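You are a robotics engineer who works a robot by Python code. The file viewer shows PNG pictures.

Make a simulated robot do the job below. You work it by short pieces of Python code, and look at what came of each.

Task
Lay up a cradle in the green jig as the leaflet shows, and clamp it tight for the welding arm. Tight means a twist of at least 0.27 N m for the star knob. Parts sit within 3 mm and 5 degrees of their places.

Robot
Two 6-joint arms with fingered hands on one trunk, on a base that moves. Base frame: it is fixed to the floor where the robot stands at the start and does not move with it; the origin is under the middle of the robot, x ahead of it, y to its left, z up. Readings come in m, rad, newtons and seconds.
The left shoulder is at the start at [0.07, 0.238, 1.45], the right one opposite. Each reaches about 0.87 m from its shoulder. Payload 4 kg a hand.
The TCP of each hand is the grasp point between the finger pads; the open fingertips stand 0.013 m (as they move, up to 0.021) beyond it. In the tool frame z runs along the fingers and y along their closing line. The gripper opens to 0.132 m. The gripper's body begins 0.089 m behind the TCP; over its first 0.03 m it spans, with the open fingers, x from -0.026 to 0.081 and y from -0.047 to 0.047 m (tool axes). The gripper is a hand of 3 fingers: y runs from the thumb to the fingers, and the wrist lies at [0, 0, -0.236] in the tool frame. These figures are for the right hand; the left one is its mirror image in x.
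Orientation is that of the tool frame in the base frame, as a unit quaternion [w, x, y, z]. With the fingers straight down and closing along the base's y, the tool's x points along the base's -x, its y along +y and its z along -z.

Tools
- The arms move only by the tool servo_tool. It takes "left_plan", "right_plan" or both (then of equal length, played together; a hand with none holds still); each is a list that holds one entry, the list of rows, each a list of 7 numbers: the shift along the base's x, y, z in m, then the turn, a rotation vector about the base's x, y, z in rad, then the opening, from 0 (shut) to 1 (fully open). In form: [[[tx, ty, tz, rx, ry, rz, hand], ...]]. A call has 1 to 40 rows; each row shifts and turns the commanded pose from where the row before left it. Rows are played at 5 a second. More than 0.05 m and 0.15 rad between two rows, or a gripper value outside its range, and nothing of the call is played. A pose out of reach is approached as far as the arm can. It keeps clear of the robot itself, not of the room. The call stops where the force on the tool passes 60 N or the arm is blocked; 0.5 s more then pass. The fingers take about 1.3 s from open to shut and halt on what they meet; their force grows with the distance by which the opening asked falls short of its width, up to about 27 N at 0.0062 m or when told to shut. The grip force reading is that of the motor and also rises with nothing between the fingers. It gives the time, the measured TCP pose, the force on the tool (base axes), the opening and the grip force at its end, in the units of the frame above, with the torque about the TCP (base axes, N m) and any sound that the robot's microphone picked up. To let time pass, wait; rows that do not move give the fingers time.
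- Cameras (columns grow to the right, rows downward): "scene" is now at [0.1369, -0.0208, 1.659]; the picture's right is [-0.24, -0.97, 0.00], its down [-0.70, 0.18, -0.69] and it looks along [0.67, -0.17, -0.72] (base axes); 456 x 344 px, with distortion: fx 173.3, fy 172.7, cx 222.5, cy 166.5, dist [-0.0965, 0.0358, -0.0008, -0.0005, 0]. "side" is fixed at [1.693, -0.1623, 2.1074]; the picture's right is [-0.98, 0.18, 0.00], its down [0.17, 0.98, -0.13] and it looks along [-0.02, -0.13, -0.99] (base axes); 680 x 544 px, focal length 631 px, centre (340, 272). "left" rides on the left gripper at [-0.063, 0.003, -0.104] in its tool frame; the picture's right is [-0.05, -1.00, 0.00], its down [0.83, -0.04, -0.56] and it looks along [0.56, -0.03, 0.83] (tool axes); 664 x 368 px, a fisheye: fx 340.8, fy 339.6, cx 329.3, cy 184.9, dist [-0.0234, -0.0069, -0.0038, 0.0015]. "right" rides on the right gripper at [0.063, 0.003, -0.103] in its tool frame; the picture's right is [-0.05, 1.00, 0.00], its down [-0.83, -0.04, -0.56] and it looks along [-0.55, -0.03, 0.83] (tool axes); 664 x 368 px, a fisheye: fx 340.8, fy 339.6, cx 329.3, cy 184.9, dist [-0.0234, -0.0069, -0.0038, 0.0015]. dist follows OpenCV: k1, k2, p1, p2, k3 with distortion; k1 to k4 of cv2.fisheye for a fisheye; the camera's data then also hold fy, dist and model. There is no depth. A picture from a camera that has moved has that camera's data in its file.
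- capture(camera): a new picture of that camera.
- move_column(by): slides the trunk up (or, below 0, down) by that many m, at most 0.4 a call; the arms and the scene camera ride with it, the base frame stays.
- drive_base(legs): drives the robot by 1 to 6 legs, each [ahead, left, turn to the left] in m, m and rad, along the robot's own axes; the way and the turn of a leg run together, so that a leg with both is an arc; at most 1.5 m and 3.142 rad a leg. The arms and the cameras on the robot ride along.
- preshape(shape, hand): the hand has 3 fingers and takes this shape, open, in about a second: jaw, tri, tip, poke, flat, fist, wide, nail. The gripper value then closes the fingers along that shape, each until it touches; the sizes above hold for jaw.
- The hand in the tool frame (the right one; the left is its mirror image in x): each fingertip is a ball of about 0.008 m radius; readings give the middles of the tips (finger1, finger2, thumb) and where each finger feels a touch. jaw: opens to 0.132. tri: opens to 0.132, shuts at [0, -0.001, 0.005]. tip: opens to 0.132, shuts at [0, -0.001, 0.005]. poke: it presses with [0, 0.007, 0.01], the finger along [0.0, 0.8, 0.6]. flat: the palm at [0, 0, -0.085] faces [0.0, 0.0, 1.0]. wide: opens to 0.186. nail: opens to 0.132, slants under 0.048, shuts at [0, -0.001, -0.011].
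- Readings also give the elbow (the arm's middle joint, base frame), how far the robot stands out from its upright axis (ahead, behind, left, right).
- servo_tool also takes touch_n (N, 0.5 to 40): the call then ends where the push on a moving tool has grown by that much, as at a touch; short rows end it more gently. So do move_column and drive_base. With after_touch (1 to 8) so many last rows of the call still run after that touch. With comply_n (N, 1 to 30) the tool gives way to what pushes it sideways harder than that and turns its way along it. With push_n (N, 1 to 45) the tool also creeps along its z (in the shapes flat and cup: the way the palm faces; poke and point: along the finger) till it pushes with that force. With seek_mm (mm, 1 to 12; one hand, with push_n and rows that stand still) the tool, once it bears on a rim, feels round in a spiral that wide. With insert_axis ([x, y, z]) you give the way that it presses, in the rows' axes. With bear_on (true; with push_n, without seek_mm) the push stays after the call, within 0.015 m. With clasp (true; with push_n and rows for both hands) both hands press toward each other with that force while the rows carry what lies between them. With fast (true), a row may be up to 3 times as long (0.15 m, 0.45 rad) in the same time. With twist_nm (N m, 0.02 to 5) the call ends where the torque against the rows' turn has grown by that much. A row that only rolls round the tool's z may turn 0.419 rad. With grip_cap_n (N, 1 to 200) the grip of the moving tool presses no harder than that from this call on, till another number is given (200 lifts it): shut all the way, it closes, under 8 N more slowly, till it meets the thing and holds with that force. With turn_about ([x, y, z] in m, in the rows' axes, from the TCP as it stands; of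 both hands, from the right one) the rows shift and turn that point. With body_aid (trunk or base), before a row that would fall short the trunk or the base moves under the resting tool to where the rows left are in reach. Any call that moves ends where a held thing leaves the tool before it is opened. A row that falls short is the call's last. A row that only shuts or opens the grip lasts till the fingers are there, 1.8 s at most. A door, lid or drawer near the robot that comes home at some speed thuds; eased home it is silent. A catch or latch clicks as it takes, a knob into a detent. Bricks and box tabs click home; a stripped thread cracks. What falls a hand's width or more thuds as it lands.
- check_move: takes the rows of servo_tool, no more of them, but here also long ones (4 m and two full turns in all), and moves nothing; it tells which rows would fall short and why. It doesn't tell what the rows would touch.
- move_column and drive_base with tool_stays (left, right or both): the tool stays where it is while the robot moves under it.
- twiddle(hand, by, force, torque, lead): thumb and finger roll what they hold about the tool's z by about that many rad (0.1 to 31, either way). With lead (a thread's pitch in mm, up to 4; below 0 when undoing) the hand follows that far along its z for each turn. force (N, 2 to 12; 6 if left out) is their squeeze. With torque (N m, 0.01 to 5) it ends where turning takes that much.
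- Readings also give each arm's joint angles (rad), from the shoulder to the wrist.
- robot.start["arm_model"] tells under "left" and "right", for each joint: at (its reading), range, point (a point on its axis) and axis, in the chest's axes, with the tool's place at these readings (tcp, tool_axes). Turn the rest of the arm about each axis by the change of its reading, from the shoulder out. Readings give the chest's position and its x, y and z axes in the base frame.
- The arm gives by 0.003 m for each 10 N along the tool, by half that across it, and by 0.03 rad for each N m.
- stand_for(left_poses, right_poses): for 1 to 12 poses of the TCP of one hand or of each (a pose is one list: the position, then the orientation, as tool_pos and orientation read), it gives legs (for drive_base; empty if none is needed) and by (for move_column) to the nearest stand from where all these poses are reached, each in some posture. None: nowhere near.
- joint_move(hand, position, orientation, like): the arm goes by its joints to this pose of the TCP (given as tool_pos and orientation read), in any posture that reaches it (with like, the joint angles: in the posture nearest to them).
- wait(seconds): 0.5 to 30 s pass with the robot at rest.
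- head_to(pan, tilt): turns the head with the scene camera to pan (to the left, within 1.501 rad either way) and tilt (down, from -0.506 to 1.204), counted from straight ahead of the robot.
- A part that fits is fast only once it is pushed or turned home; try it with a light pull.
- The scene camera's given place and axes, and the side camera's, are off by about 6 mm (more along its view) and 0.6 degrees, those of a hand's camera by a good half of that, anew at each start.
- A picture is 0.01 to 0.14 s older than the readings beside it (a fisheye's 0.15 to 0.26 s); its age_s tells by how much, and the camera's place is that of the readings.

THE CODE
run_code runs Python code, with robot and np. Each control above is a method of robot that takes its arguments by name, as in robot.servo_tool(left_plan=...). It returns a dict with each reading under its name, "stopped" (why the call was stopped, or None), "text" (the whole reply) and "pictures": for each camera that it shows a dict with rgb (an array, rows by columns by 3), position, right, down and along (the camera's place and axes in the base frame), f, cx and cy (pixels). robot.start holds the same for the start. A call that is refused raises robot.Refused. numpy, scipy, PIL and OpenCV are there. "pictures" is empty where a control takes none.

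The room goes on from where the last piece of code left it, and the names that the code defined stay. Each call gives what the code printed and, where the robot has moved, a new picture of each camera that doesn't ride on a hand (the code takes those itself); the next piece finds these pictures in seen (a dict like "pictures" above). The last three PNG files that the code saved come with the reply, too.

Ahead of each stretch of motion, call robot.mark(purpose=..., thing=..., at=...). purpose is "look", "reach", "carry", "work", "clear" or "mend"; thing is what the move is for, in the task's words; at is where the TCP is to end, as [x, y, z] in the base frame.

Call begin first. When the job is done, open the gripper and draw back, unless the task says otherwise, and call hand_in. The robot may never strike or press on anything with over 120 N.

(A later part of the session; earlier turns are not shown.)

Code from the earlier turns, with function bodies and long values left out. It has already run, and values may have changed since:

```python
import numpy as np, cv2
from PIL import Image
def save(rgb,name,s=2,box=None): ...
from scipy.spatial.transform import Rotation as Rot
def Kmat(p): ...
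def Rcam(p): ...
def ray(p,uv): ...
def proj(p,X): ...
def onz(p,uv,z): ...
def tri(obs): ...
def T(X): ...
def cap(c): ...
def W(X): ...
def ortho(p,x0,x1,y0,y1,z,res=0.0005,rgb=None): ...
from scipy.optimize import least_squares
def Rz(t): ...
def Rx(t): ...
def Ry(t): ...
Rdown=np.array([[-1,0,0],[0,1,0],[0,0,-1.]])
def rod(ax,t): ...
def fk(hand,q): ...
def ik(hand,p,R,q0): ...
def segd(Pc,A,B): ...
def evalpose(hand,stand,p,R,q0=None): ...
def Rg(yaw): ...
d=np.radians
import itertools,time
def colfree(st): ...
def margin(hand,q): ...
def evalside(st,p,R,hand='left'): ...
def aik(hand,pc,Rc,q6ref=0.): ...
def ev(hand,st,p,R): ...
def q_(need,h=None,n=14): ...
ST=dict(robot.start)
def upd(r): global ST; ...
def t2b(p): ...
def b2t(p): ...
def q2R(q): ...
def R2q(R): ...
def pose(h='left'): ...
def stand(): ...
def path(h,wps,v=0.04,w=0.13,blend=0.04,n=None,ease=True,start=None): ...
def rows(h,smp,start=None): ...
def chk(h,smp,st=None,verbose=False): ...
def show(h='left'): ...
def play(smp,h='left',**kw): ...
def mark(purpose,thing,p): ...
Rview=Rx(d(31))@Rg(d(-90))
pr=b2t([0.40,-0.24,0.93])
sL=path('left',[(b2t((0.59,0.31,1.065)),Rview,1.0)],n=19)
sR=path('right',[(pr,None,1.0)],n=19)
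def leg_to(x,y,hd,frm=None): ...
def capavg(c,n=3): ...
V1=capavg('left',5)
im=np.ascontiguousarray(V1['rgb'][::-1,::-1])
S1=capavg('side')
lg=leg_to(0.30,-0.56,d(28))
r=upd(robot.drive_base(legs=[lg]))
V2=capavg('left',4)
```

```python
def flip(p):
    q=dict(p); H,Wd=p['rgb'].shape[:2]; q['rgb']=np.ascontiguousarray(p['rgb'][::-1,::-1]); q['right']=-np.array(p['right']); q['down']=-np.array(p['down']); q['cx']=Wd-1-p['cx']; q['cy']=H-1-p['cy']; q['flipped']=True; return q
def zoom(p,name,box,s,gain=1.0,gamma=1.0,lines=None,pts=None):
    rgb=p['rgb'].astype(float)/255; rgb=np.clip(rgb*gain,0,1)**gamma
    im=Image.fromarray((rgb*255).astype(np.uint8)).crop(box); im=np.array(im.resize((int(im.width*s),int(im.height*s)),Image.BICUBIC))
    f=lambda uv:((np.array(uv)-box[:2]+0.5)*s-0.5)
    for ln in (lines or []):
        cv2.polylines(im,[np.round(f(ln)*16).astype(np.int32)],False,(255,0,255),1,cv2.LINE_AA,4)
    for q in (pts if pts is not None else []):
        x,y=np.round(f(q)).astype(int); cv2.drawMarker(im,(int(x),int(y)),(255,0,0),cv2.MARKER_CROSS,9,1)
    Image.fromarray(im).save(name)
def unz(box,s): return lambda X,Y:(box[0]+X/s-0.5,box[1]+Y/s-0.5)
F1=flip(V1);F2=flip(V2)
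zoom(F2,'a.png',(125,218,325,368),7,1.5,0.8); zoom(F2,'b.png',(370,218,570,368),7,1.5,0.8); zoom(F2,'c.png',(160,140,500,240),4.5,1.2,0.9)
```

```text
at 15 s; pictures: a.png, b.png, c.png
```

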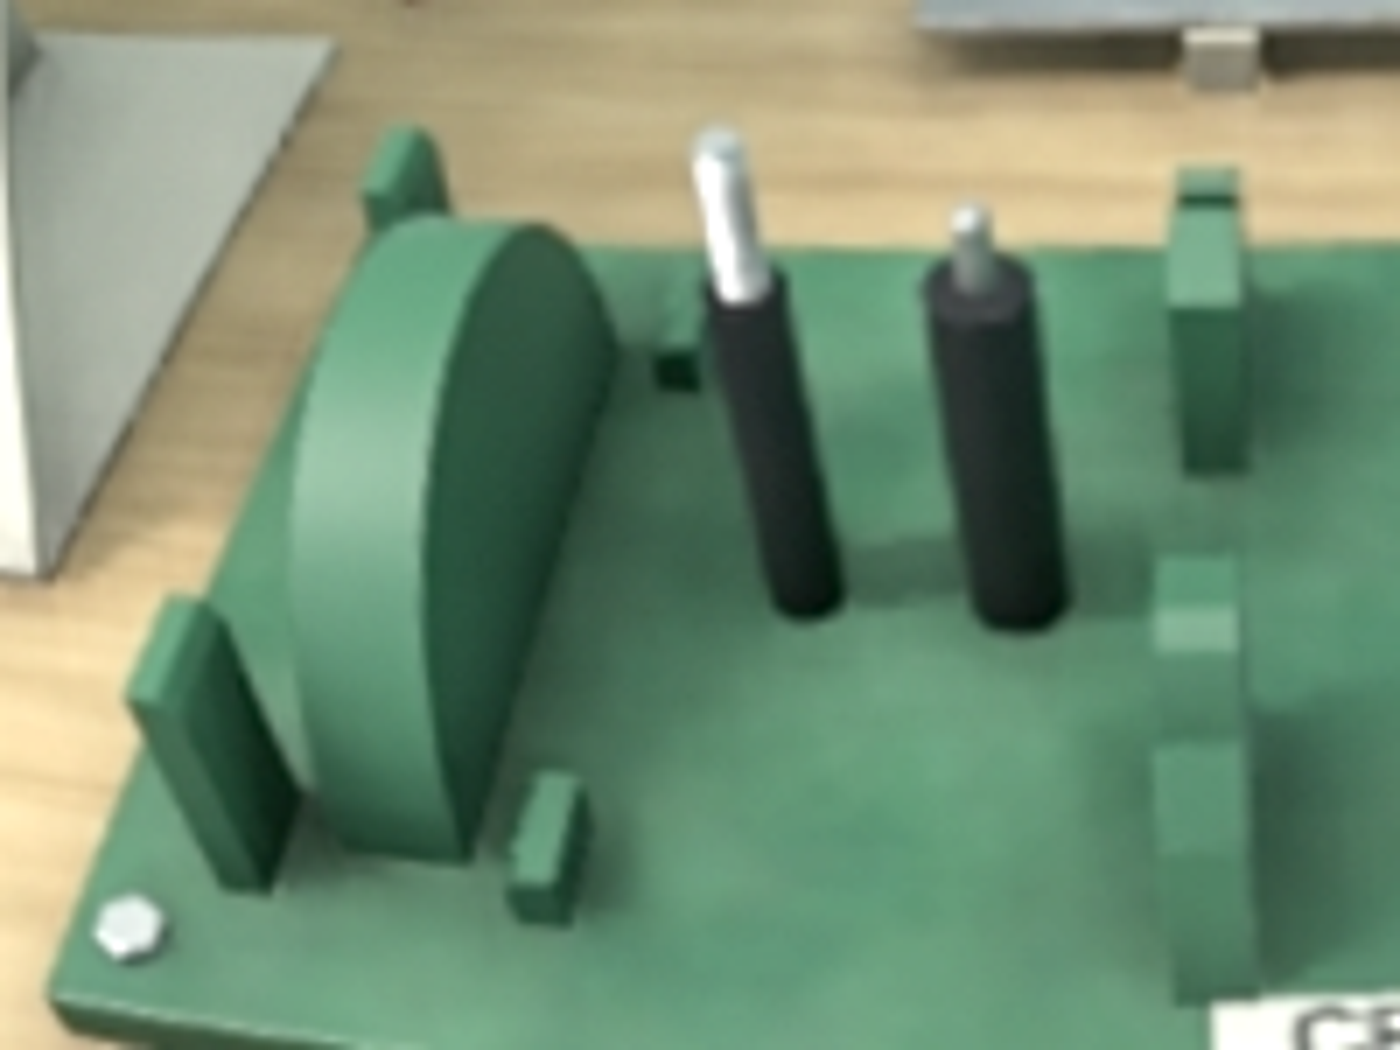

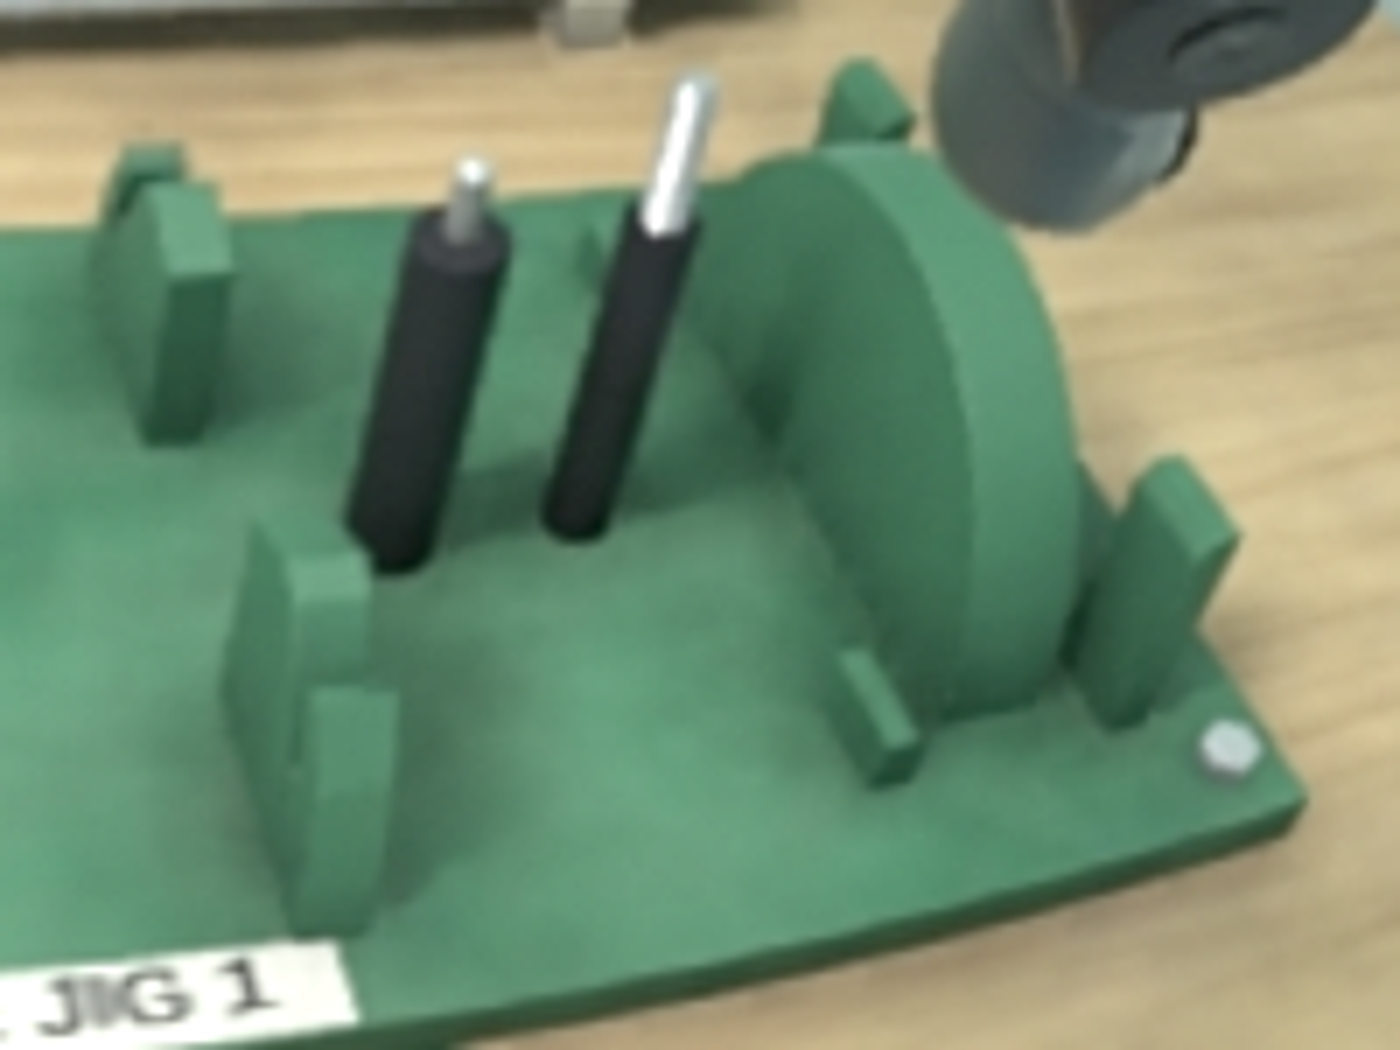

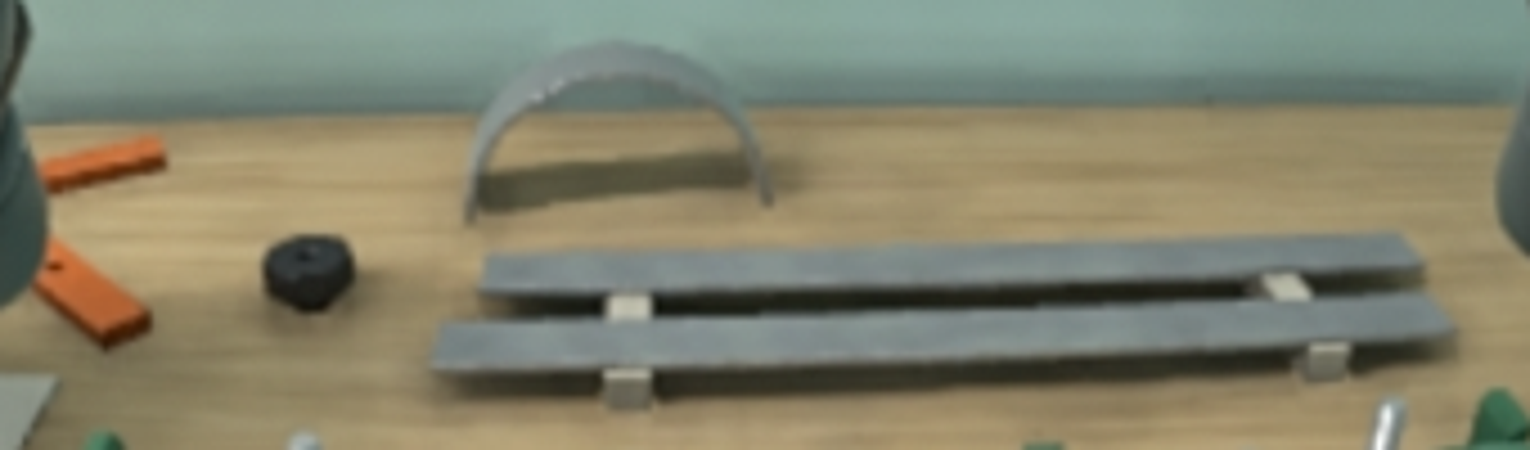

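```python
zoom(S1,'a.png',(250,145,390,275),9,1.5,0.8); zoom(S1,'b.png',(115,80,255,210),9,1.5,0.8); zoom(S1,'c.png',(60,190,500,470),3.4,1.1,0.9)
```

```text
at 15 s; pictures: a.png, b.png, c.png
```

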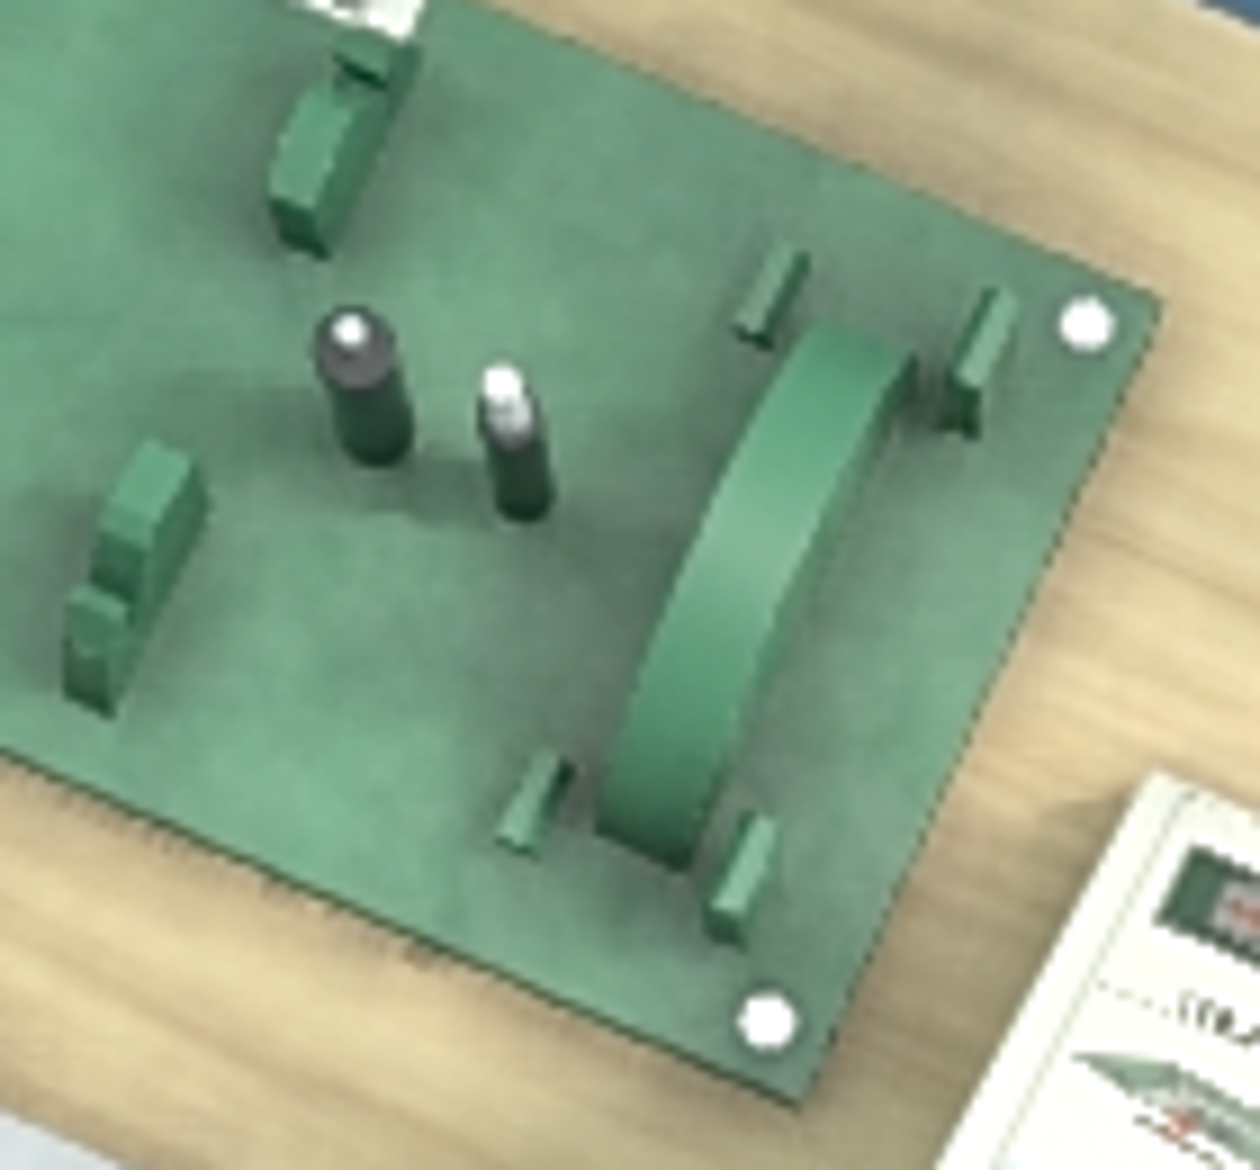

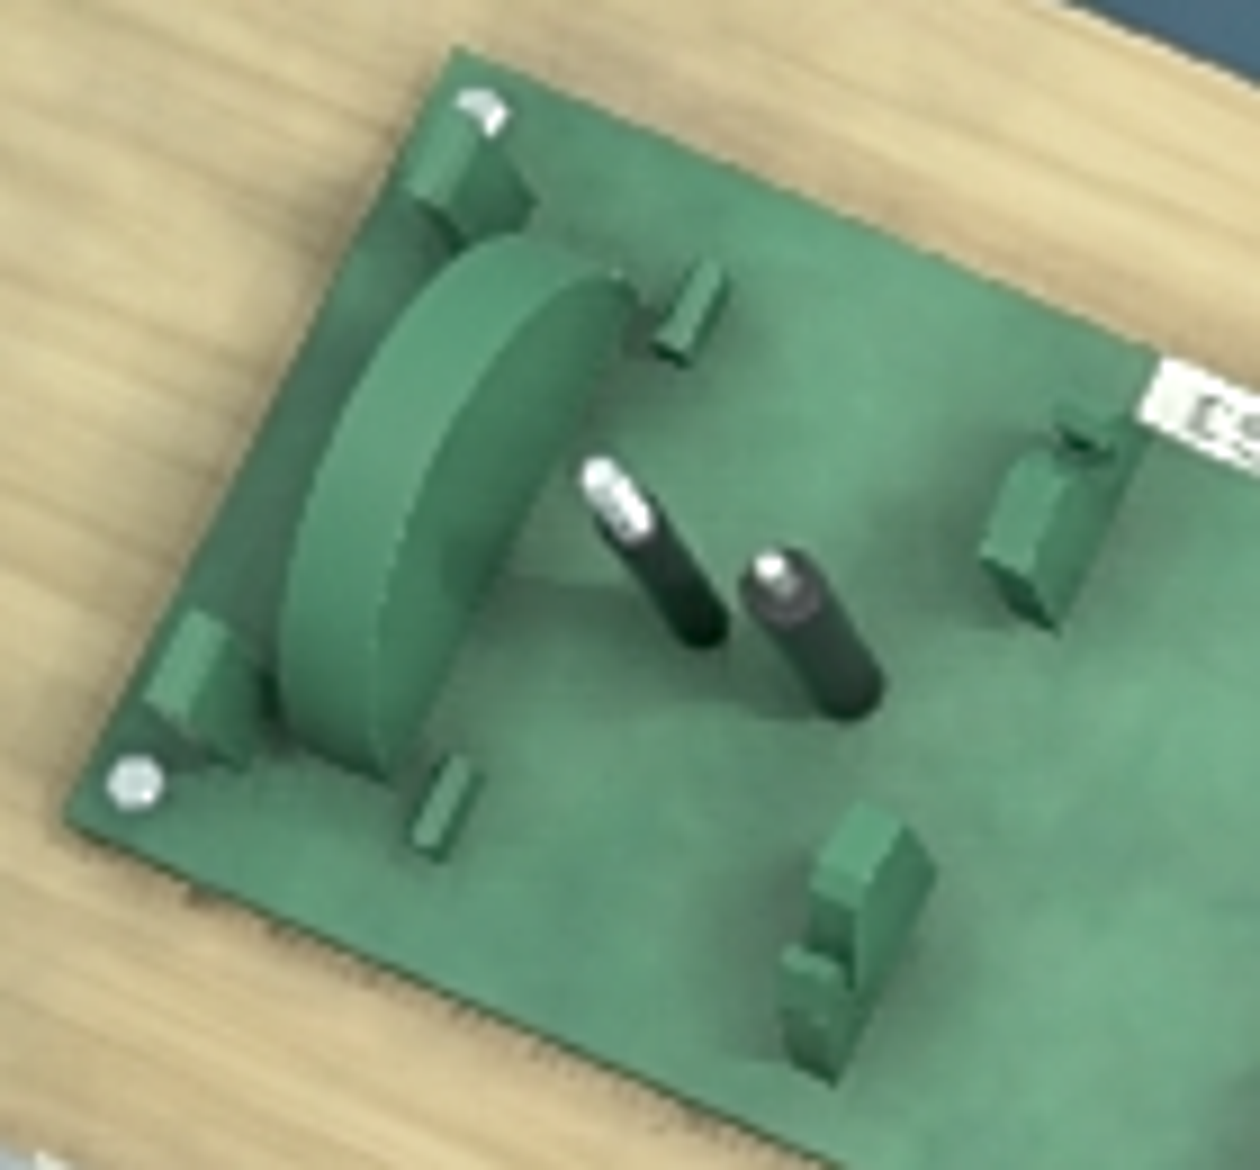

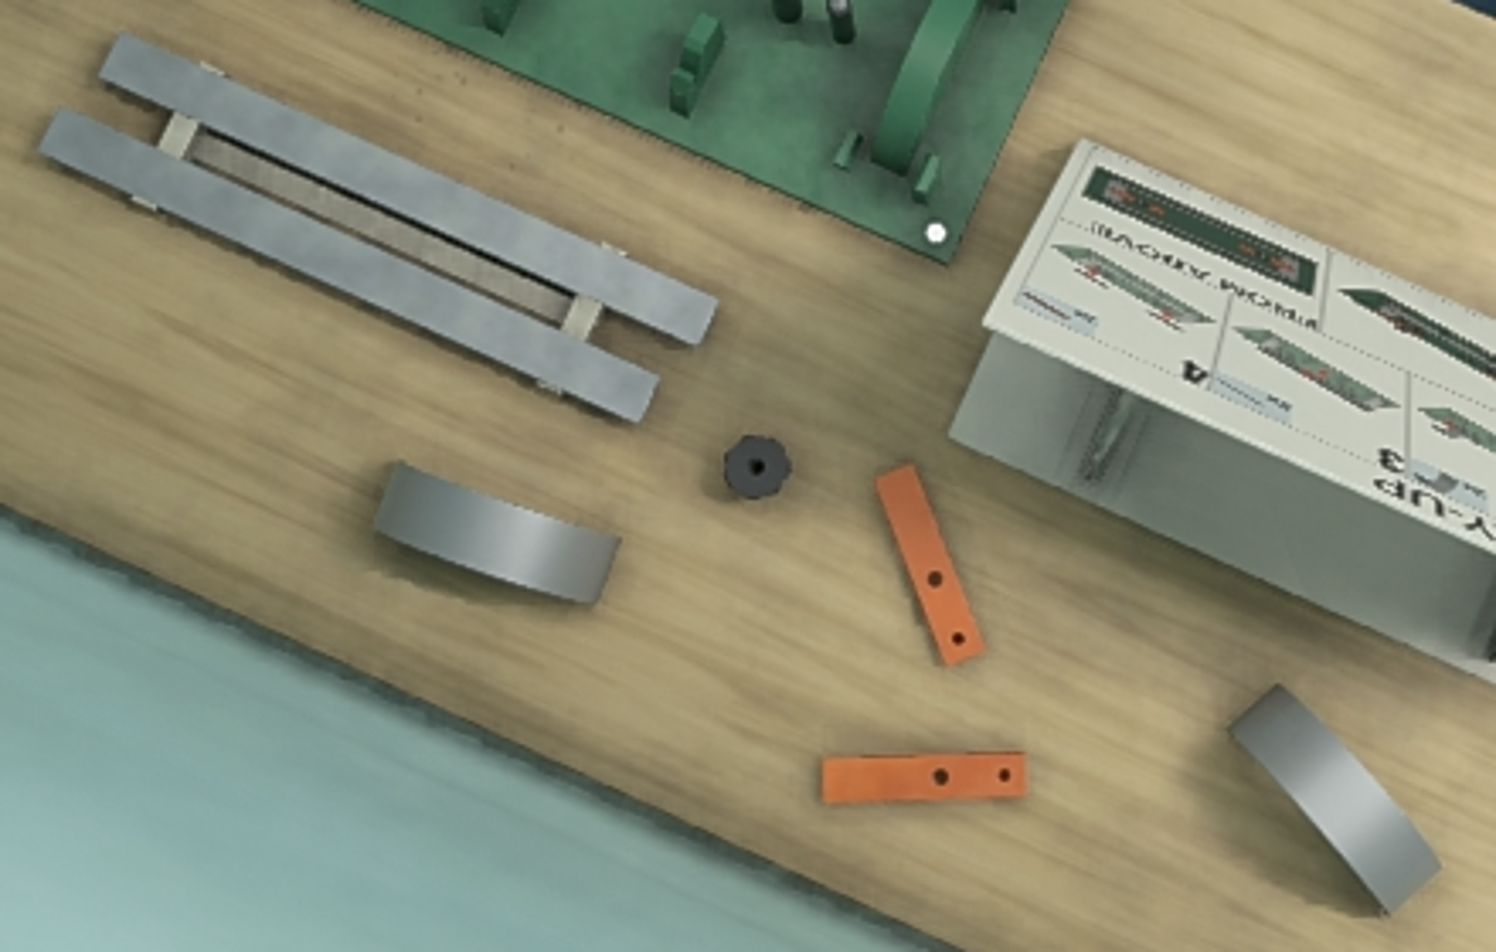

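```python
VIEWS={'S':S1,'F1':F1,'F2':F2}
OBS=[]  # (view, name, sx, sy, uv, sigma)
def add(view,box,s,items,sig=0.5):
    u=unz(box,s)
    for it in items:
        if len(it)==5: OBS.append((view,it[0],it[1],it[2],np.array(u(it[3],it[4])),sig))
        else: OBS.append((view,it[0],None,None,np.array(u(it[1],it[2])),sig))
add('F2',(125,218),7,[('corner',-1,-1,50,995),('bolt',-1,-1,129,928),('stud',-1,0,715,145),('pin',-1,0,970,220),('sh',-1,0,976,287),('ffi',-1,-1,472,862),('ffo',-1,-1,345,850),
 ('lto',-1,-1,508,880),('lti',-1,-1,557,885),('lbo',-1,-1,520,921),('lbi',-1,-1,570,924),('tbo',-1,-1,222,888),('tbi',-1,-1,272,893),('tto',-1,-1,127,697),('rbo',-1,1,1183,472),('rbi',-1,1,1247,472),('rto',-1,1,1170,303),('rti',-1,1,1241,303),
 ('lipo',-1,-1,1155,740),('lipi',-1,-1,1240,741),('seato',-1,-1,1157,648),('seati',-1,-1,1237,648),('rto',-1,-1,1156,558),('rti',-1,-1,1235,558),('lipo',-1,1,1180,170),('lipi',-1,1,1237,170)])
add('F2',(370,218),7,[('corner',1,-1,1308,797),('bolt',1,-1,1231,745),('stud',1,0,697,88),('pin',1,0,474,173),('sh',1,0,461,238),('ffi',1,-1,943,720),('ffo',1,-1,1035,705),
 ('lti',1,-1,890,752),('lto',1,-1,919,745),('lbi',1,-1,872,787),('lbo',1,-1,910,780),('tto',1,-1,1240,535),('tbi',1,-1,1112,730),('tbo',1,-1,1147,720),('rbi',1,1,142,443),('rbo',1,1,200,441),('rti',1,1,169,277),('rto',1,1,230,272),
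 ('lipi',1,-1,313,690),('lipo',1,-1,395,688),('seati',1,-1,300,605),('seato',1,-1,368,603),('lipi',1,1,125,147),('lipo',1,1,183,144)])
add('S',(250,145),9,[('corner',-1,-1,1163,297),('corner',-1,1,803,1100),('bolt',-1,-1,1086,324),('bolt',-1,1,767,1021),('stud',-1,0,501,383),('pin',-1,0,349,329),('sh',-1,0,355,347),('ffi',-1,1,597,830),('ffo',-1,1,688,869),('ffo',-1,-1,917,360),('lti',-1,1,497,842),('lto',-1,1,527,853)],0.35)
add('S',(115,80),9,[('corner',1,-1,456,45),('corner',1,1,64,820),('bolt',1,1,135,782),('bolt',1,-1,481,113),('stud',1,0,599,475),('pin',1,0,769,566),('sh',1,0,781,587),('ffi',1,1,385,780)],0.35)
add('F1',(500,205),8,[('bolt',-1,1,166,633),('stud',-1,0,1040,472),('pin',-1,0,1132,515),('sh',-1,0,1100,582),('rbi',1,1,1265,660),('A_fl',392,318),('A_rl',340,230),('B_rr',1210,82),('B_fr',1255,128)],0.6)
add('F2',(160,140),4.5,[('A_fl',431,367),('A_rl',443,324),('A_rr',1428,295),('A_fr',1456,330),('B_fl',481,290),('B_rl',487,255),('B_rr',1400,234),('B_fr',1425,267),('b2_fl',465,222),('b2_fr',775,206),('k2',309,256),('s1_n1',108,325),('s1_n2',151,310),('s1_h',55,266),('s2_n1',165,148)],0.6)
add('S',(60,190),3.4,[('A_fr',121,32),('A_rr',98,76),('A_fl',719,301),('A_rl',697,346),('B_fr',61,108),('B_rr',38,150),('B_fl',660,376),('B_rl',638,423),('b2_fr',398,461),('b2_fl',621,539),('k2',757,466),('s1_n2',875,477),('s1_n1',912,463),('s1_h',935,579),('s2_n1',823,759),('leaf_tr',983,324),('stand_r',948,436)],0.5)
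add('F2',(125,218),7,[('stand_r',337,37)],0.6); 
OBS=[o for o in OBS if o[1]!='leaf_tr']
ZERO={'corner':[2],'ffi':[2],'ffo':[2],'lbo':[2],'lbi':[2],'tbo':[2],'tbi':[2],'rbo':[2],'rbi':[2],'stud':[1],'pin':[1],'sh':[1]}
CAL={'side':np.zeros(6),'left':np.zeros(6),'jig':np.array([0.715,0.165,0.89,0.]),'view':{}}
PTS={}
def corr(p,c=None,dv=None):
    """camera dict with the mount correction applied"""
    q=dict(p); R=Rcam(p); pos=np.array(p['position'],float)
    if 'tR' in p:
        c=CAL['left'] if c is None else c; tR=p['tR']
        dR=Rot.from_rotvec(tR@c[3:]).as_matrix(); pos=pos+tR@c[:3]; R=dR@R
        if dv is not None:
            dR=Rot.from_rotvec(dv[3:]).as_matrix(); R=dR@R; pos=p['tp']+dR@(pos-p['tp'])+dv[:3]
    else:
        c=CAL['side'] if c is None else c; R=Rot.from_rotvec(c[3:]).as_matrix()@R; pos=pos+c[:3]
    q['position']=pos; q['right'],q['down'],q['along']=R.T; return q
def j2t(p,j=None):
    j=CAL['jig'] if j is None else j; return np.array(p,float)@Rz(j[3]).T+j[:3]
def t2j(p,j=None):
    j=CAL['jig'] if j is None else j; return (np.array(p,float)-j[:3])@Rz(j[3])
EXTRA=[]
def bundle(verbose=True):
    names=sorted({o[1] for o in OBS}); vs=[v for v in VIEWS if 'tR' in VIEWS[v] and any(o[0]==v for o in OBS)]
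    for n in names:
        if n not in PTS:
            o=[o for o in OBS if o[1]==n][0]; X=b2t(onz(VIEWS[o[0]],o[4],0.9)[0])
            PTS[n]=X if o[2] is None else np.abs(t2j(X))
    x0=np.r_[CAL['side'],CAL['left'],CAL['jig'],np.concatenate([CAL['view'].get(v,np.zeros(6)) for v in vs]),np.concatenate([PTS[n] for n in names])]
    k0=16+6*len(vs); by={v:[o for o in OBS if o[0]==v] for v in VIEWS}
    def f(x,rep=False):
        P_={n:x[k0+3*i:k0+3*i+3] for i,n in enumerate(names)}; r=[]; Rj=Rz(x[15])
        for v,os in by.items():
            if not os: continue
            cam=corr(VIEWS[v],x[6:12],x[16+6*vs.index(v):22+6*vs.index(v)]) if v in vs else corr(VIEWS[v],x[:6])
            X=np.array([P_[o[1]] if o[2] is None else Rj@(P_[o[1]]*[o[2],o[3],1])+x[12:15] for o in os])
            e=proj(cam,t2b(X))-np.array([o[4] for o in os])
            if rep:
                print(v,'rms %.2f'%np.sqrt((e**2).mean()),[(o[1],o[2],o[3],ee.round(1).tolist()) for o,ee in zip(os,e) if np.abs(ee).max()>1.2])
            r.append((e/np.array([o[5] for o in os])[:,None]).ravel())
        r.append(x[:3]/0.007); r.append(x[3:6]/0.009); r.append(x[6:9]/0.003); r.append(x[9:12]/0.005)
        for i in range(len(vs)): r.append(x[16+6*i:19+6*i]/0.0005); r.append(x[19+6*i:22+6*i]/0.0015)
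        for n in names:
            for k in ZERO.get(n,[]): r.append([P_[n][k]/1e-5])
        for fn in EXTRA: r.append(np.atleast_1d(fn(P_,x)))
        return np.concatenate(r)
    s=least_squares(f,x0,loss='soft_l1',f_scale=2,x_scale=0.001,max_nfev=40); x=s.x
    CAL['side'],CAL['left'],CAL['jig']=x[:6].copy(),x[6:12].copy(),x[12:16].copy()
    for i,v in enumerate(vs): CAL['view'][v]=x[16+6*i:22+6*i].copy()
    for i,n in enumerate(names): PTS[n]=x[k0+3*i:k0+3*i+3].copy()
    cov=np.linalg.pinv(s.J.T@s.J) if hasattr(s,'J') else np.linalg.pinv(s.jac.T@s.jac); sd=np.sqrt(np.diag(cov))
    if verbose:
        f(x,True); print('side',x[:6],'\nleft',x[6:12],'+-',sd[6:12],'\njig',x[12:16],'+-',sd[12:16])
bundle()
for n,v in PTS.items(): print(n,v)
```

```text
S rms 13.26 [('corner', -1, -1, [-5.9, -16.9]), ('corner', -1, 1, [-14.5, 1.2]), ('bolt', -1, -1, [-5.0, -17.9]), ('bolt', -1, 1, [-13.7, 1.8]), ('stud', -1, 0, [10.2, 10.4]), ('pin', -1, 0, [4.4, 6.3]), ('sh', -1, 0, [2.3, 3.7]), ('ffi', -1, 1, [-12.4, 3.3]), ('ffo', -1, 1, [-13.1, 3.7]), ('ffo', -1, -1, [-3.1, -17.1]), ('lti', -1, 1, [-11.0, 2.0]), ('lto', -1, 1, [-11.0, 2.2]), ('corner', 1, -1, [8.6, -9.7]), ('corner', 1, 1, [-0.2, 7.7]), ('bolt', 1, 1, [-0.9, 8.4]), ('bolt', 1, -1, [8.0, -11.1]), ('stud', 1, 0, [-2.6, 5.5]), ('pin', 1, 0, [0.5, 4.8]), ('sh', 1, 0, [0.6, 3.0]), ('ffi', 1, 1, [-1.2, 9.0]), ('A_fr', None, None, [10.2, -10.2]), ('A_rr', None, None, [10.6, -11.3]), ('A_fl', None, None, [14.4, -8.9]), ('A_rl', None, None, [12.6, -8.4]), ('B_fr', None, None, [18.7, -2.6]), ('B_rr', None, None, [18.2, -3.6]), ('B_fl', None, None, [2.6, -18.6]), ('B_rl', None, None, [3.4, -19.8]), ('b2_fr', None, None, [14.4, -35.7]), ('b2_fl', None, None, [7.8, -38.4]), ('k2', None, None, [0.6, -18.0]), ('s1_n2', None, None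, [-0.6, -29.8]), ('s1_n1', None, None, [-2.4, -28.0]), ('s1_h', None, None, [-0.9, -33.0]), ('s2_n1', None, None, [1.4, -34.8]), ('stand_r', None, None, [-2.9, 0.4])]
F1 rms 15.45 [('bolt', -1, 1, [12.7, -26.2]), ('stud', -1, 0, [-27.5, 36.0]), ('pin', -1, 0, [-15.9, 24.6]), ('sh', -1, 0, [-10.6, 15.9]), ('rbi', 1, 1, [12.8, -1.0])]
F2 rms 7.00 [('corner', -1, -1, [-0.6, -1.9]), ('bolt', -1, -1, [-0.4, -2.4]), ('stud', -1, 0, [-9.8, 37.4]), ('pin', -1, 0, [-4.3, 26.6]), ('sh', -1, 0, [-2.4, 17.1]), ('tto', -1, -1, [-2.0, -1.6]), ('rbo', -1, 1, [1.8, -0.7]), ('rbi', -1, 1, [2.0, -1.1]), ('rto', -1, 1, [-0.0, -1.7]), ('rti', -1, 1, [-0.2, -1.7]), ('rto', -1, -1, [0.0, 6.9]), ('rti', -1, -1, [0.4, 6.7]), ('lipo', -1, 1, [-0.6, 2.8]), ('lipi', -1, 1, [0.1, 2.5]), ('corner', 1, -1, [3.4, -0.5]), ('bolt', 1, -1, [4.0, -0.9]), ('stud', 1, 0, [2.6, 35.4]), ('pin', 1, 0, [-2.0, 26.1]), ('sh', 1, 0, [-2.5, 17.0]), ('ffi', 1, -1, [1.4, 0.6]), ('ffo', 1, -1, [3.7, -0.1]), ('lti', 1, -1, [2.1, -0.3]), ('lto', 1, -1, [3.5, -0.4]), ('lbi', 1, -1, [2.5, 1.4]), ('lbo', 1, -1, [3.0, 1.3]), ('tto', 1, -1, [-2.3, 1.4]), ('tbi', 1, -1, [2.3, 1.9]), ('tbo', 1, -1, [3.0, 2.2]), ('rbi', 1, 1, [1.9, -0.8]), ('rbo', 1, 1, [2.5, -0.9]), ('rti', 1, 1, [-4.5, -1.1]), ('rto', 1, 1, [-3.8, -1.1]), ('lipi', 1, -1, [-4.0, -0.0]), ('lipo', 1, -1, [-5.1, -0.5]), ('seati', 1, -1, [-7.5, -0.0]), ('seato', 1, -1, [-6.6, -0.4]), ('lipi', 1, 1, [-2.1, 3.1]), ('lipo', 1, 1, [-2.0, 3.3]), ('A_fl', None, None, [-17.6, -1.7]), ('A_rl', None, None, [-14.8, -2.4]), ('B_rr', None, None, [-11.7, -2.6]), ('B_fr', None, None, [-13.1, -3.4]), ('stand_r', None, None, [-1.3, -18.8])]
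side [-0.0021 -0.0006 -0.0032  0.0002  0.0034 -0.001 ] 
left [-0.0021 -0.0011 -0.0006  0.0009  0.0014  0.0021] +- [0.0032 0.003  0.003  0.0038 0.005  0.0033] 
jig [0.7163 0.1578 0.9023 0.0024] +- [0.0036 0.004  0.0058 0.0045]
A_fl [0.566  0.3064 0.8984]
A_fr [0.9543 0.3065 0.8994]
A_rl [0.5693 0.3371 0.8985]
A_rr [0.9547 0.3327 0.8995]
B_fl [0.6069 0.3512 0.8997]
B_fr [0.9434 0.3672 0.8991]
B_rl [0.6063 0.3777 0.8998]
B_rr [0.946  0.393  0.8992]
b2_fl [0.5949 0.405  0.8998]
b2_fr [0.7145 0.4162 0.8998]
bolt [0.2059 0.1054 0.0051]
corner [ 0.2176  0.1168 -0.    ]
ffi [ 0.1585  0.0835 -0.    ]
ffo [ 0.179   0.0845 -0.    ]
k2 [0.5385 0.3776 0.8998]
lbi [0.1418 0.0947 0.    ]
lbo [0.149 0.095 0.   ]
lipi [0.0529 0.0647 0.0103]
lipo [0.064  0.0649 0.01  ]
lti [0.1425 0.0923 0.0077]
lto [0.1495 0.0922 0.0076]
pin [ 0.0987 -0.      0.0149]
rbi [ 0.0492  0.0024 -0.    ]
rbo [ 0.0596  0.0019 -0.    ]
rti [0.0525 0.0373 0.0082]
rto [0.0642 0.0374 0.0083]
s1_h [0.4357 0.3695 0.8999]
s1_n1 [0.4728 0.3252 0.8998]
s1_n2 [0.4869 0.3364 0.8998]
s2_n1 [0.4488 0.4807 0.9001]
seati [0.0524 0.0447 0.0077]
seato [0.0639 0.045  0.0075]
sh [0.0957 0.     0.0149]
stand_r [0.4392 0.353  0.8991]
stud [ 0.1467 -0.0001  0.0134]
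tbi [0.1866 0.0956 0.    ]
tbo [0.1946 0.0961 0.    ]
tto [0.2204 0.0665 0.0091]
at 15 s; pictures: none, as the robot has not moved
```

```python
import scipy.optimize as so
def least_squares(f,x0,**kw):
    s=so.least_squares(f,x0,method='lm',max_nfev=30*len(x0))
    return so.least_squares(f,s.x,loss='soft_l1',f_scale=2,x_scale='jac',max_nfev=15)
t0=time.time(); bundle(); print(time.time()-t0)
for n,v in PTS.items(): print(n,v)
```

```text
S rms 0.24 []
F1 rms 0.33 []
F2 rms 0.30 []
side [-0.0026  0.0012 -0.003  -0.002   0.0012  0.0074] 
left [ 0.0005  0.0006 -0.0003  0.0032 -0.0001  0.0048] +- [0.0028 0.0028 0.0028 0.0022 0.0033 0.0024] 
jig [0.7201 0.161  0.8741 0.0069] +- [0.003  0.0032 0.0032 0.003 ]
2.0988125801086426
A_fl [0.5897 0.3343 0.8785]
A_fr [0.9758 0.337  0.8799]
A_rl [0.5902 0.3632 0.8801]
A_rr [0.9763 0.3658 0.8795]
B_fl [0.602  0.3874 0.8808]
B_fr [0.9874 0.3918 0.8785]
B_rl [0.6016 0.4169 0.8804]
B_rr [0.9876 0.4192 0.8797]
b2_fl [0.5841 0.4809 0.8634]
b2_fr [0.721  0.4944 0.8621]
bolt [0.2261 0.0862 0.003 ]
corner [ 0.2387  0.0996 -0.    ]
ffi [0.1753 0.0624 0.    ]
ffo [0.1957 0.0631 0.    ]
k2 [0.5295 0.4108 0.8839]
lbi [0.1566 0.0732 0.    ]
lbo [0.1643 0.0735 0.    ]
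lipi [0.0543 0.0673 0.0403]
lipo [0.0656 0.0679 0.0402]
lti [0.1557 0.0746 0.0109]
lto [0.163  0.074  0.0101]
pin [ 0.0921 -0.      0.0798]
rbi [0.0545 0.0308 0.    ]
rbo [ 0.0654  0.0308 -0.    ]
rti [0.0545 0.0302 0.0392]
rto [0.0658 0.0303 0.0394]
s1_h [0.4104 0.4262 0.8722]
s1_n1 [0.4515 0.3727 0.8739]
s1_n2 [0.4664 0.3883 0.8722]
s2_n1 [0.4261 0.5435 0.8747]
seati [0.0544 0.0547 0.0452]
seato [0.0655 0.053  0.043 ]
sh [ 0.0924 -0.      0.067 ]
stand_r [0.4383 0.3491 0.8659]
stud [0.1284 0.     0.0929]
tbi [0.2066 0.0735 0.    ]
tbo [0.2152 0.0736 0.    ]
tto [0.215  0.073  0.0441]
at 15 s; pictures: none, as the robot has not moved
```

```python
ZT=0.863
def cv(v): return corr(VIEWS[v],dv=CAL['view'].get(v)) if 'tR' in VIEWS[v] else corr(VIEWS[v])
def onzt(cam,uv,z): return b2t(onz(cam,uv,z))
Sc=cv('S'); u=unz((60,190),3.4)
B1=onzt(Sc,[u(1279,683),u(1227,729),u(1442,866),u(1388,914)],ZT+0.002); B2=onzt(Sc,[u(398,461),u(373,528),u(621,539),u(593,604)],ZT+0.002)
for B in(B1,B2):
    dd=(B[0]+B[1]-B[2]-B[3])/2; print(B.mean(0),'len',np.linalg.norm(dd),'ang',np.degrees(np.arctan2(dd[1],dd[0])),'w',np.linalg.norm(B[0]-B[1]),np.linalg.norm(B[2]-B[3]))
for n,pp in(('s1',[(875,477),(912,463),(948,666),(985,652),(935,579),(958,638)]),('s2',[(823,759),(823,804),(1025,753),(1026,795),(941,777),(1004,775)])):
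    print(n,onzt(Sc,[u(*q) for q in pp],ZT+0.010))
print('knob1',onzt(Sc,[(552,272)],ZT+0.021))
n=np.cross(ray(Sc,(348.6,284.8))[0],ray(Sc,(600,396))[0]); c1=cv('F1'); dd=ray(c1,(700/2.4-.5,153/2.4-.5))[0]
X=c1['position']+dd*((Sc['position']-c1['position'])@n/(dd@n)); print('leaf top',b2t(X)); zl=X[2]
print(onzt(Sc,[(348.6,284.8),(600,396)],zl),onzt(Sc,[(378,231),(573,316)],ZT+0.004))
print('wall',onzt(Sc,[(217,72),(253,0)],0))
```

```text
[0.1552 0.4438 0.865 ] len 0.1351241595795103 ang -24.114810183058857 w 0.039499230066796544 0.04065519425514705
[0.6509 0.5076 0.865 ] len 0.13564157622088008 ang 5.743165855658486 w 0.04052189845254789 0.03990010763452923
s1 [[0.4663 0.3882 0.873 ]
 [0.4504 0.3722 0.873 ]
 [0.3839 0.4677 0.873 ]
 [0.3681 0.4519 0.873 ]
 [0.4109 0.4265 0.873 ]
 [0.3852 0.4511 0.873 ]]
s2 [[0.4263 0.5438 0.873 ]
 [0.4158 0.5662 0.873 ]
 [0.3244 0.4935 0.873 ]
 [0.3143 0.5143 0.873 ]
 [0.3618 0.5252 0.873 ]
 [0.3301 0.5094 0.873 ]]
knob1 [[0.0957 0.0952 0.884 ]]
leaf top [0.1917 0.3077 1.1279]
[[0.4379 0.3103 1.1279]
 [0.0194 0.3058 1.1279]] [[0.4384 0.1589 0.867 ]
 [0.0212 0.1543 0.867 ]]
wall [[ 1.2096 -0.3056  0.    ]
 [ 1.2121 -0.6028  0.    ]]
at 15 s; pictures: none, as the robot has not moved
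```

```python
uu,vv=np.meshgrid(np.linspace(0.019,0.439,43),np.linspace(0,1,30))
LEAF=np.c_[uu.ravel(),0.157+0.152*vv.ravel(),0.866+0.263*vv.ravel()]
LEAFs=LEAF[(uu.ravel()>0.43)|(uu.ravel()<0.025)|(vv.ravel()>0.99)|((np.arange(len(LEAF))%3==0)&(vv.ravel()>0.5))]
T2={'bow1':[((0.155,0.444,z)) for z in(0.926,0.96)]+[(0.35,0.44,0.98),(0.53,0.40,1.0)],'bow2':[((0.651,0.508,z)) for z in(0.926,0.97)],'strap1':[(0.417,0.42,z) for z in(0.874,0.91)],'strap2':[(0.37,0.53,z) for z in(0.874,0.91)],
'knob2':[(0.53,0.411,z) for z in(0.88,0.94)],'bars':[(0.783,0.35,0.878),(0.795,0.405,0.878),(0.79,0.35,0.99),(0.72,0.11,0.99),(0.72,0.11,0.91)],
'fL':[(0.535,0.16,z) for z in(0.937,1.02)],'fR':[(0.905,0.162,z) for z in(0.937,1.02)],'sL':[(0.58,0.16,z) for z in(0.945,1.0)],'sR':[(0.86,0.162,z) for z in(0.945,1.0)]}
out=[]
for x in np.arange(0.36,0.62,0.02):
  for y in np.arange(-0.28,-0.15,0.02):
    for hd in range(16,38,3):
        st=(x,y,d(hd),1.489)
        if not colfree(st): continue
        sc={}
        for k,ps in T2.items():
            rr=[ev('left',st,p,Rdown) for p in ps]
            sc[k]=(-1,-1) if any(r is None for r in rr) else (min(r[0] for r in rr),min(r[1] for r in rr))
        val={k:min(v[0]/0.1,v[1]/0.03) for k,v in sc.items()}
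        bad=[k for k in val if val[k]<0.7]
        out.append((len(bad),-round(float(min(v for k,v in val.items() if k not in bad)),2),round(float(x),2),round(float(y),2),hd,bad))
out.sort(); [print(o) for o in out[:25]]
print([o for o in out if 'bow1' not in o[5] and 'fL' not in o[5]][:8])
```

```text
Traceback (most recent call last):
  File "code22", line 20, in <module>
    out.append((len(bad),-round(float(min(v for k,v in val.items() if k not in bad)),2),round(float(x),2),round(float(y),2),hd,bad))
                                      ~~~^^^^^^^^^^^^^^^^^^^^^^^^^^^^^^^^^^^^^^^^^^
ValueError: min() iterable argument is empty
at 15 s; pictures: none, as the robot has not moved
```

```python
out=[]
for x in np.arange(0.36,0.62,0.02):
  for y in np.arange(-0.28,-0.15,0.02):
    for hd in range(16,38,3):
        st=(x,y,d(hd),1.489)
        if not colfree(st): continue
        sc={}
        for k,ps in T2.items():
            rr=[ev('left',st,p,Rdown) for p in ps]
            sc[k]=(-1,-1) if any(r is None for r in rr) else (min(r[0] for r in rr),min(r[1] for r in rr))
        val={k:min(v[0]/0.1,v[1]/0.03) for k,v in sc.items()}
        bad=[k for k in val if val[k]<0.7]
        out.append((len(bad),-round(float(min([9]+[v for k,v in val.items() if k not in bad])),2),round(float(x),2),round(float(y),2),hd,bad))
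out.sort(); [print(o) for o in out[:25]]
[print(o) for o in [o for o in out if 'bow1' not in o[5] and 'fL' not in o[5]][:12]]
```

```text
(1, -0.86, 0.4, -0.16, 16, ['bow1'])
(1, -0.75, 0.42, -0.18, 16, ['bow1'])
(1, -0.74, 0.46, -0.22, 19, ['bow1'])
(2, -0.97, 0.48, -0.22, 19, ['bow1', 'fL'])
(2, -0.95, 0.44, -0.22, 16, ['bow1', 'bars'])
(2, -0.91, 0.42, -0.18, 19, ['bow1', 'knob2'])
(2, -0.91, 0.44, -0.2, 19, ['bow1', 'knob2'])
(2, -0.9, 0.46, -0.2, 19, ['bow1', 'fL'])
(2, -0.9, 0.48, -0.22, 22, ['bow1', 'knob2'])
(2, -0.88, 0.42, -0.2, 16, ['bow1', 'bars'])
(2, -0.83, 0.46, -0.2, 22, ['bow1', 'knob2'])
(2, -0.82, 0.58, -0.2, 28, ['bow1', 'fL'])
(2, -0.81, 0.44, -0.18, 19, ['bow1', 'fL'])
(2, -0.81, 0.48, -0.18, 22, ['bow1', 'fL'])
(2, -0.81, 0.5, -0.2, 22, ['bow1', 'fL'])
(2, -0.79, 0.4, -0.18, 16, ['bow1', 'bars'])
(2, -0.77, 0.48, -0.2, 25, ['bow1', 'knob2'])
(2, -0.73, 0.44, -0.2, 16, ['bow1', 'strap1'])
(2, -0.73, 0.54, -0.2, 25, ['bow1', 'fL'])
(2, -0.72, 0.42, -0.22, 16, ['bow1', 'bars'])
(2, -0.72, 0.56, -0.2, 28, ['bow1', 'fL'])
(3, -1.61, 0.38, -0.2, 16, ['bow1', 'knob2', 'bars'])
(3, -1.6, 0.48, -0.2, 22, ['bow1', 'knob2', 'fL'])
(3, -1.52, 0.4, -0.22, 16, ['bow1', 'knob2', 'bars'])
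(3, -1.48, 0.38, -0.16, 19, ['bow1', 'knob2', 'bars'])
(5, -1.71, 0.46, -0.26, 31, ['bow2', 'strap1', 'strap2', 'knob2', 'bars'])
(5, -1.65, 0.46, -0.28, 31, ['bow2', 'strap1', 'strap2', 'knob2', 'bars'])
(5, -1.59, 0.46, -0.28, 28, ['bow2', 'strap1', 'strap2', 'knob2', 'bars'])
(5, -1.53, 0.5, -0.26, 34, ['bow2', 'strap1', 'strap2', 'knob2', 'bars'])
(5, -1.46, 0.48, -0.26, 34, ['bow2', 'strap1', 'strap2', 'knob2', 'bars'])
(5, -1.02, 0.5, -0.26, 37, ['bow2', 'strap1', 'strap2', 'knob2', 'bars'])
(5, -0.98, 0.48, -0.26, 37, ['bow2', 'strap1', 'strap2', 'knob2', 'bars'])
(5, -0.87, 0.52, -0.26, 37, ['bow2', 'strap1', 'strap2', 'knob2', 'bars'])
(5, -0.85, 0.48, -0.24, 34, ['bow2', 'strap1', 'strap2', 'knob2', 'bars'])
(5, -0.74, 0.48, -0.28, 34, ['bow2', 'strap1', 'strap2', 'knob2', 'bars'])
(6, -2.31, 0.44, -0.28, 28, ['bow2', 'strap1', 'strap2', 'knob2', 'bars', 'fR'])
(6, -2.05, 0.42, -0.28, 28, ['bow2', 'strap1', 'strap2', 'knob2', 'bars', 'fR'])
at 15 s; pictures: none, as the robot has not moved
```

```python
mark('reach','first bow',(0.796,0.293,1.105))
lg=leg_to(0.44,-0.27,d(30)); print(lg)
r=upd(robot.drive_base(legs=[lg])); print(stand(),ST['stopped']); show()
V3=capavg('left',3); F3=flip(V3); zoom(F3,'a.png',(0,0,664,368),2.4); print(ST['left_joint angles'])
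```

```text
[0.25638845364310275, 0.19196959382952136, 0.039923173101793274]
(np.float64(0.4428677185249327), np.float64(-0.26887360378120684), np.float64(0.5126756024965056), 1.4892) None
t 17.5 stop: None | p [0.8018 0.2906 1.1037] rpy [ -0.32  30.98 -94.84] F [-0.1954  0.1087  0.2   ] T [ 0.003  -0.0222  0.    ] gap 0.1321 grip 0.2 zc 1.4892
[0.391, -0.086, 0.0, 1.611, -0.529, -1.665, -0.719]
at 18 s; pictures: scene, side, a.png
```

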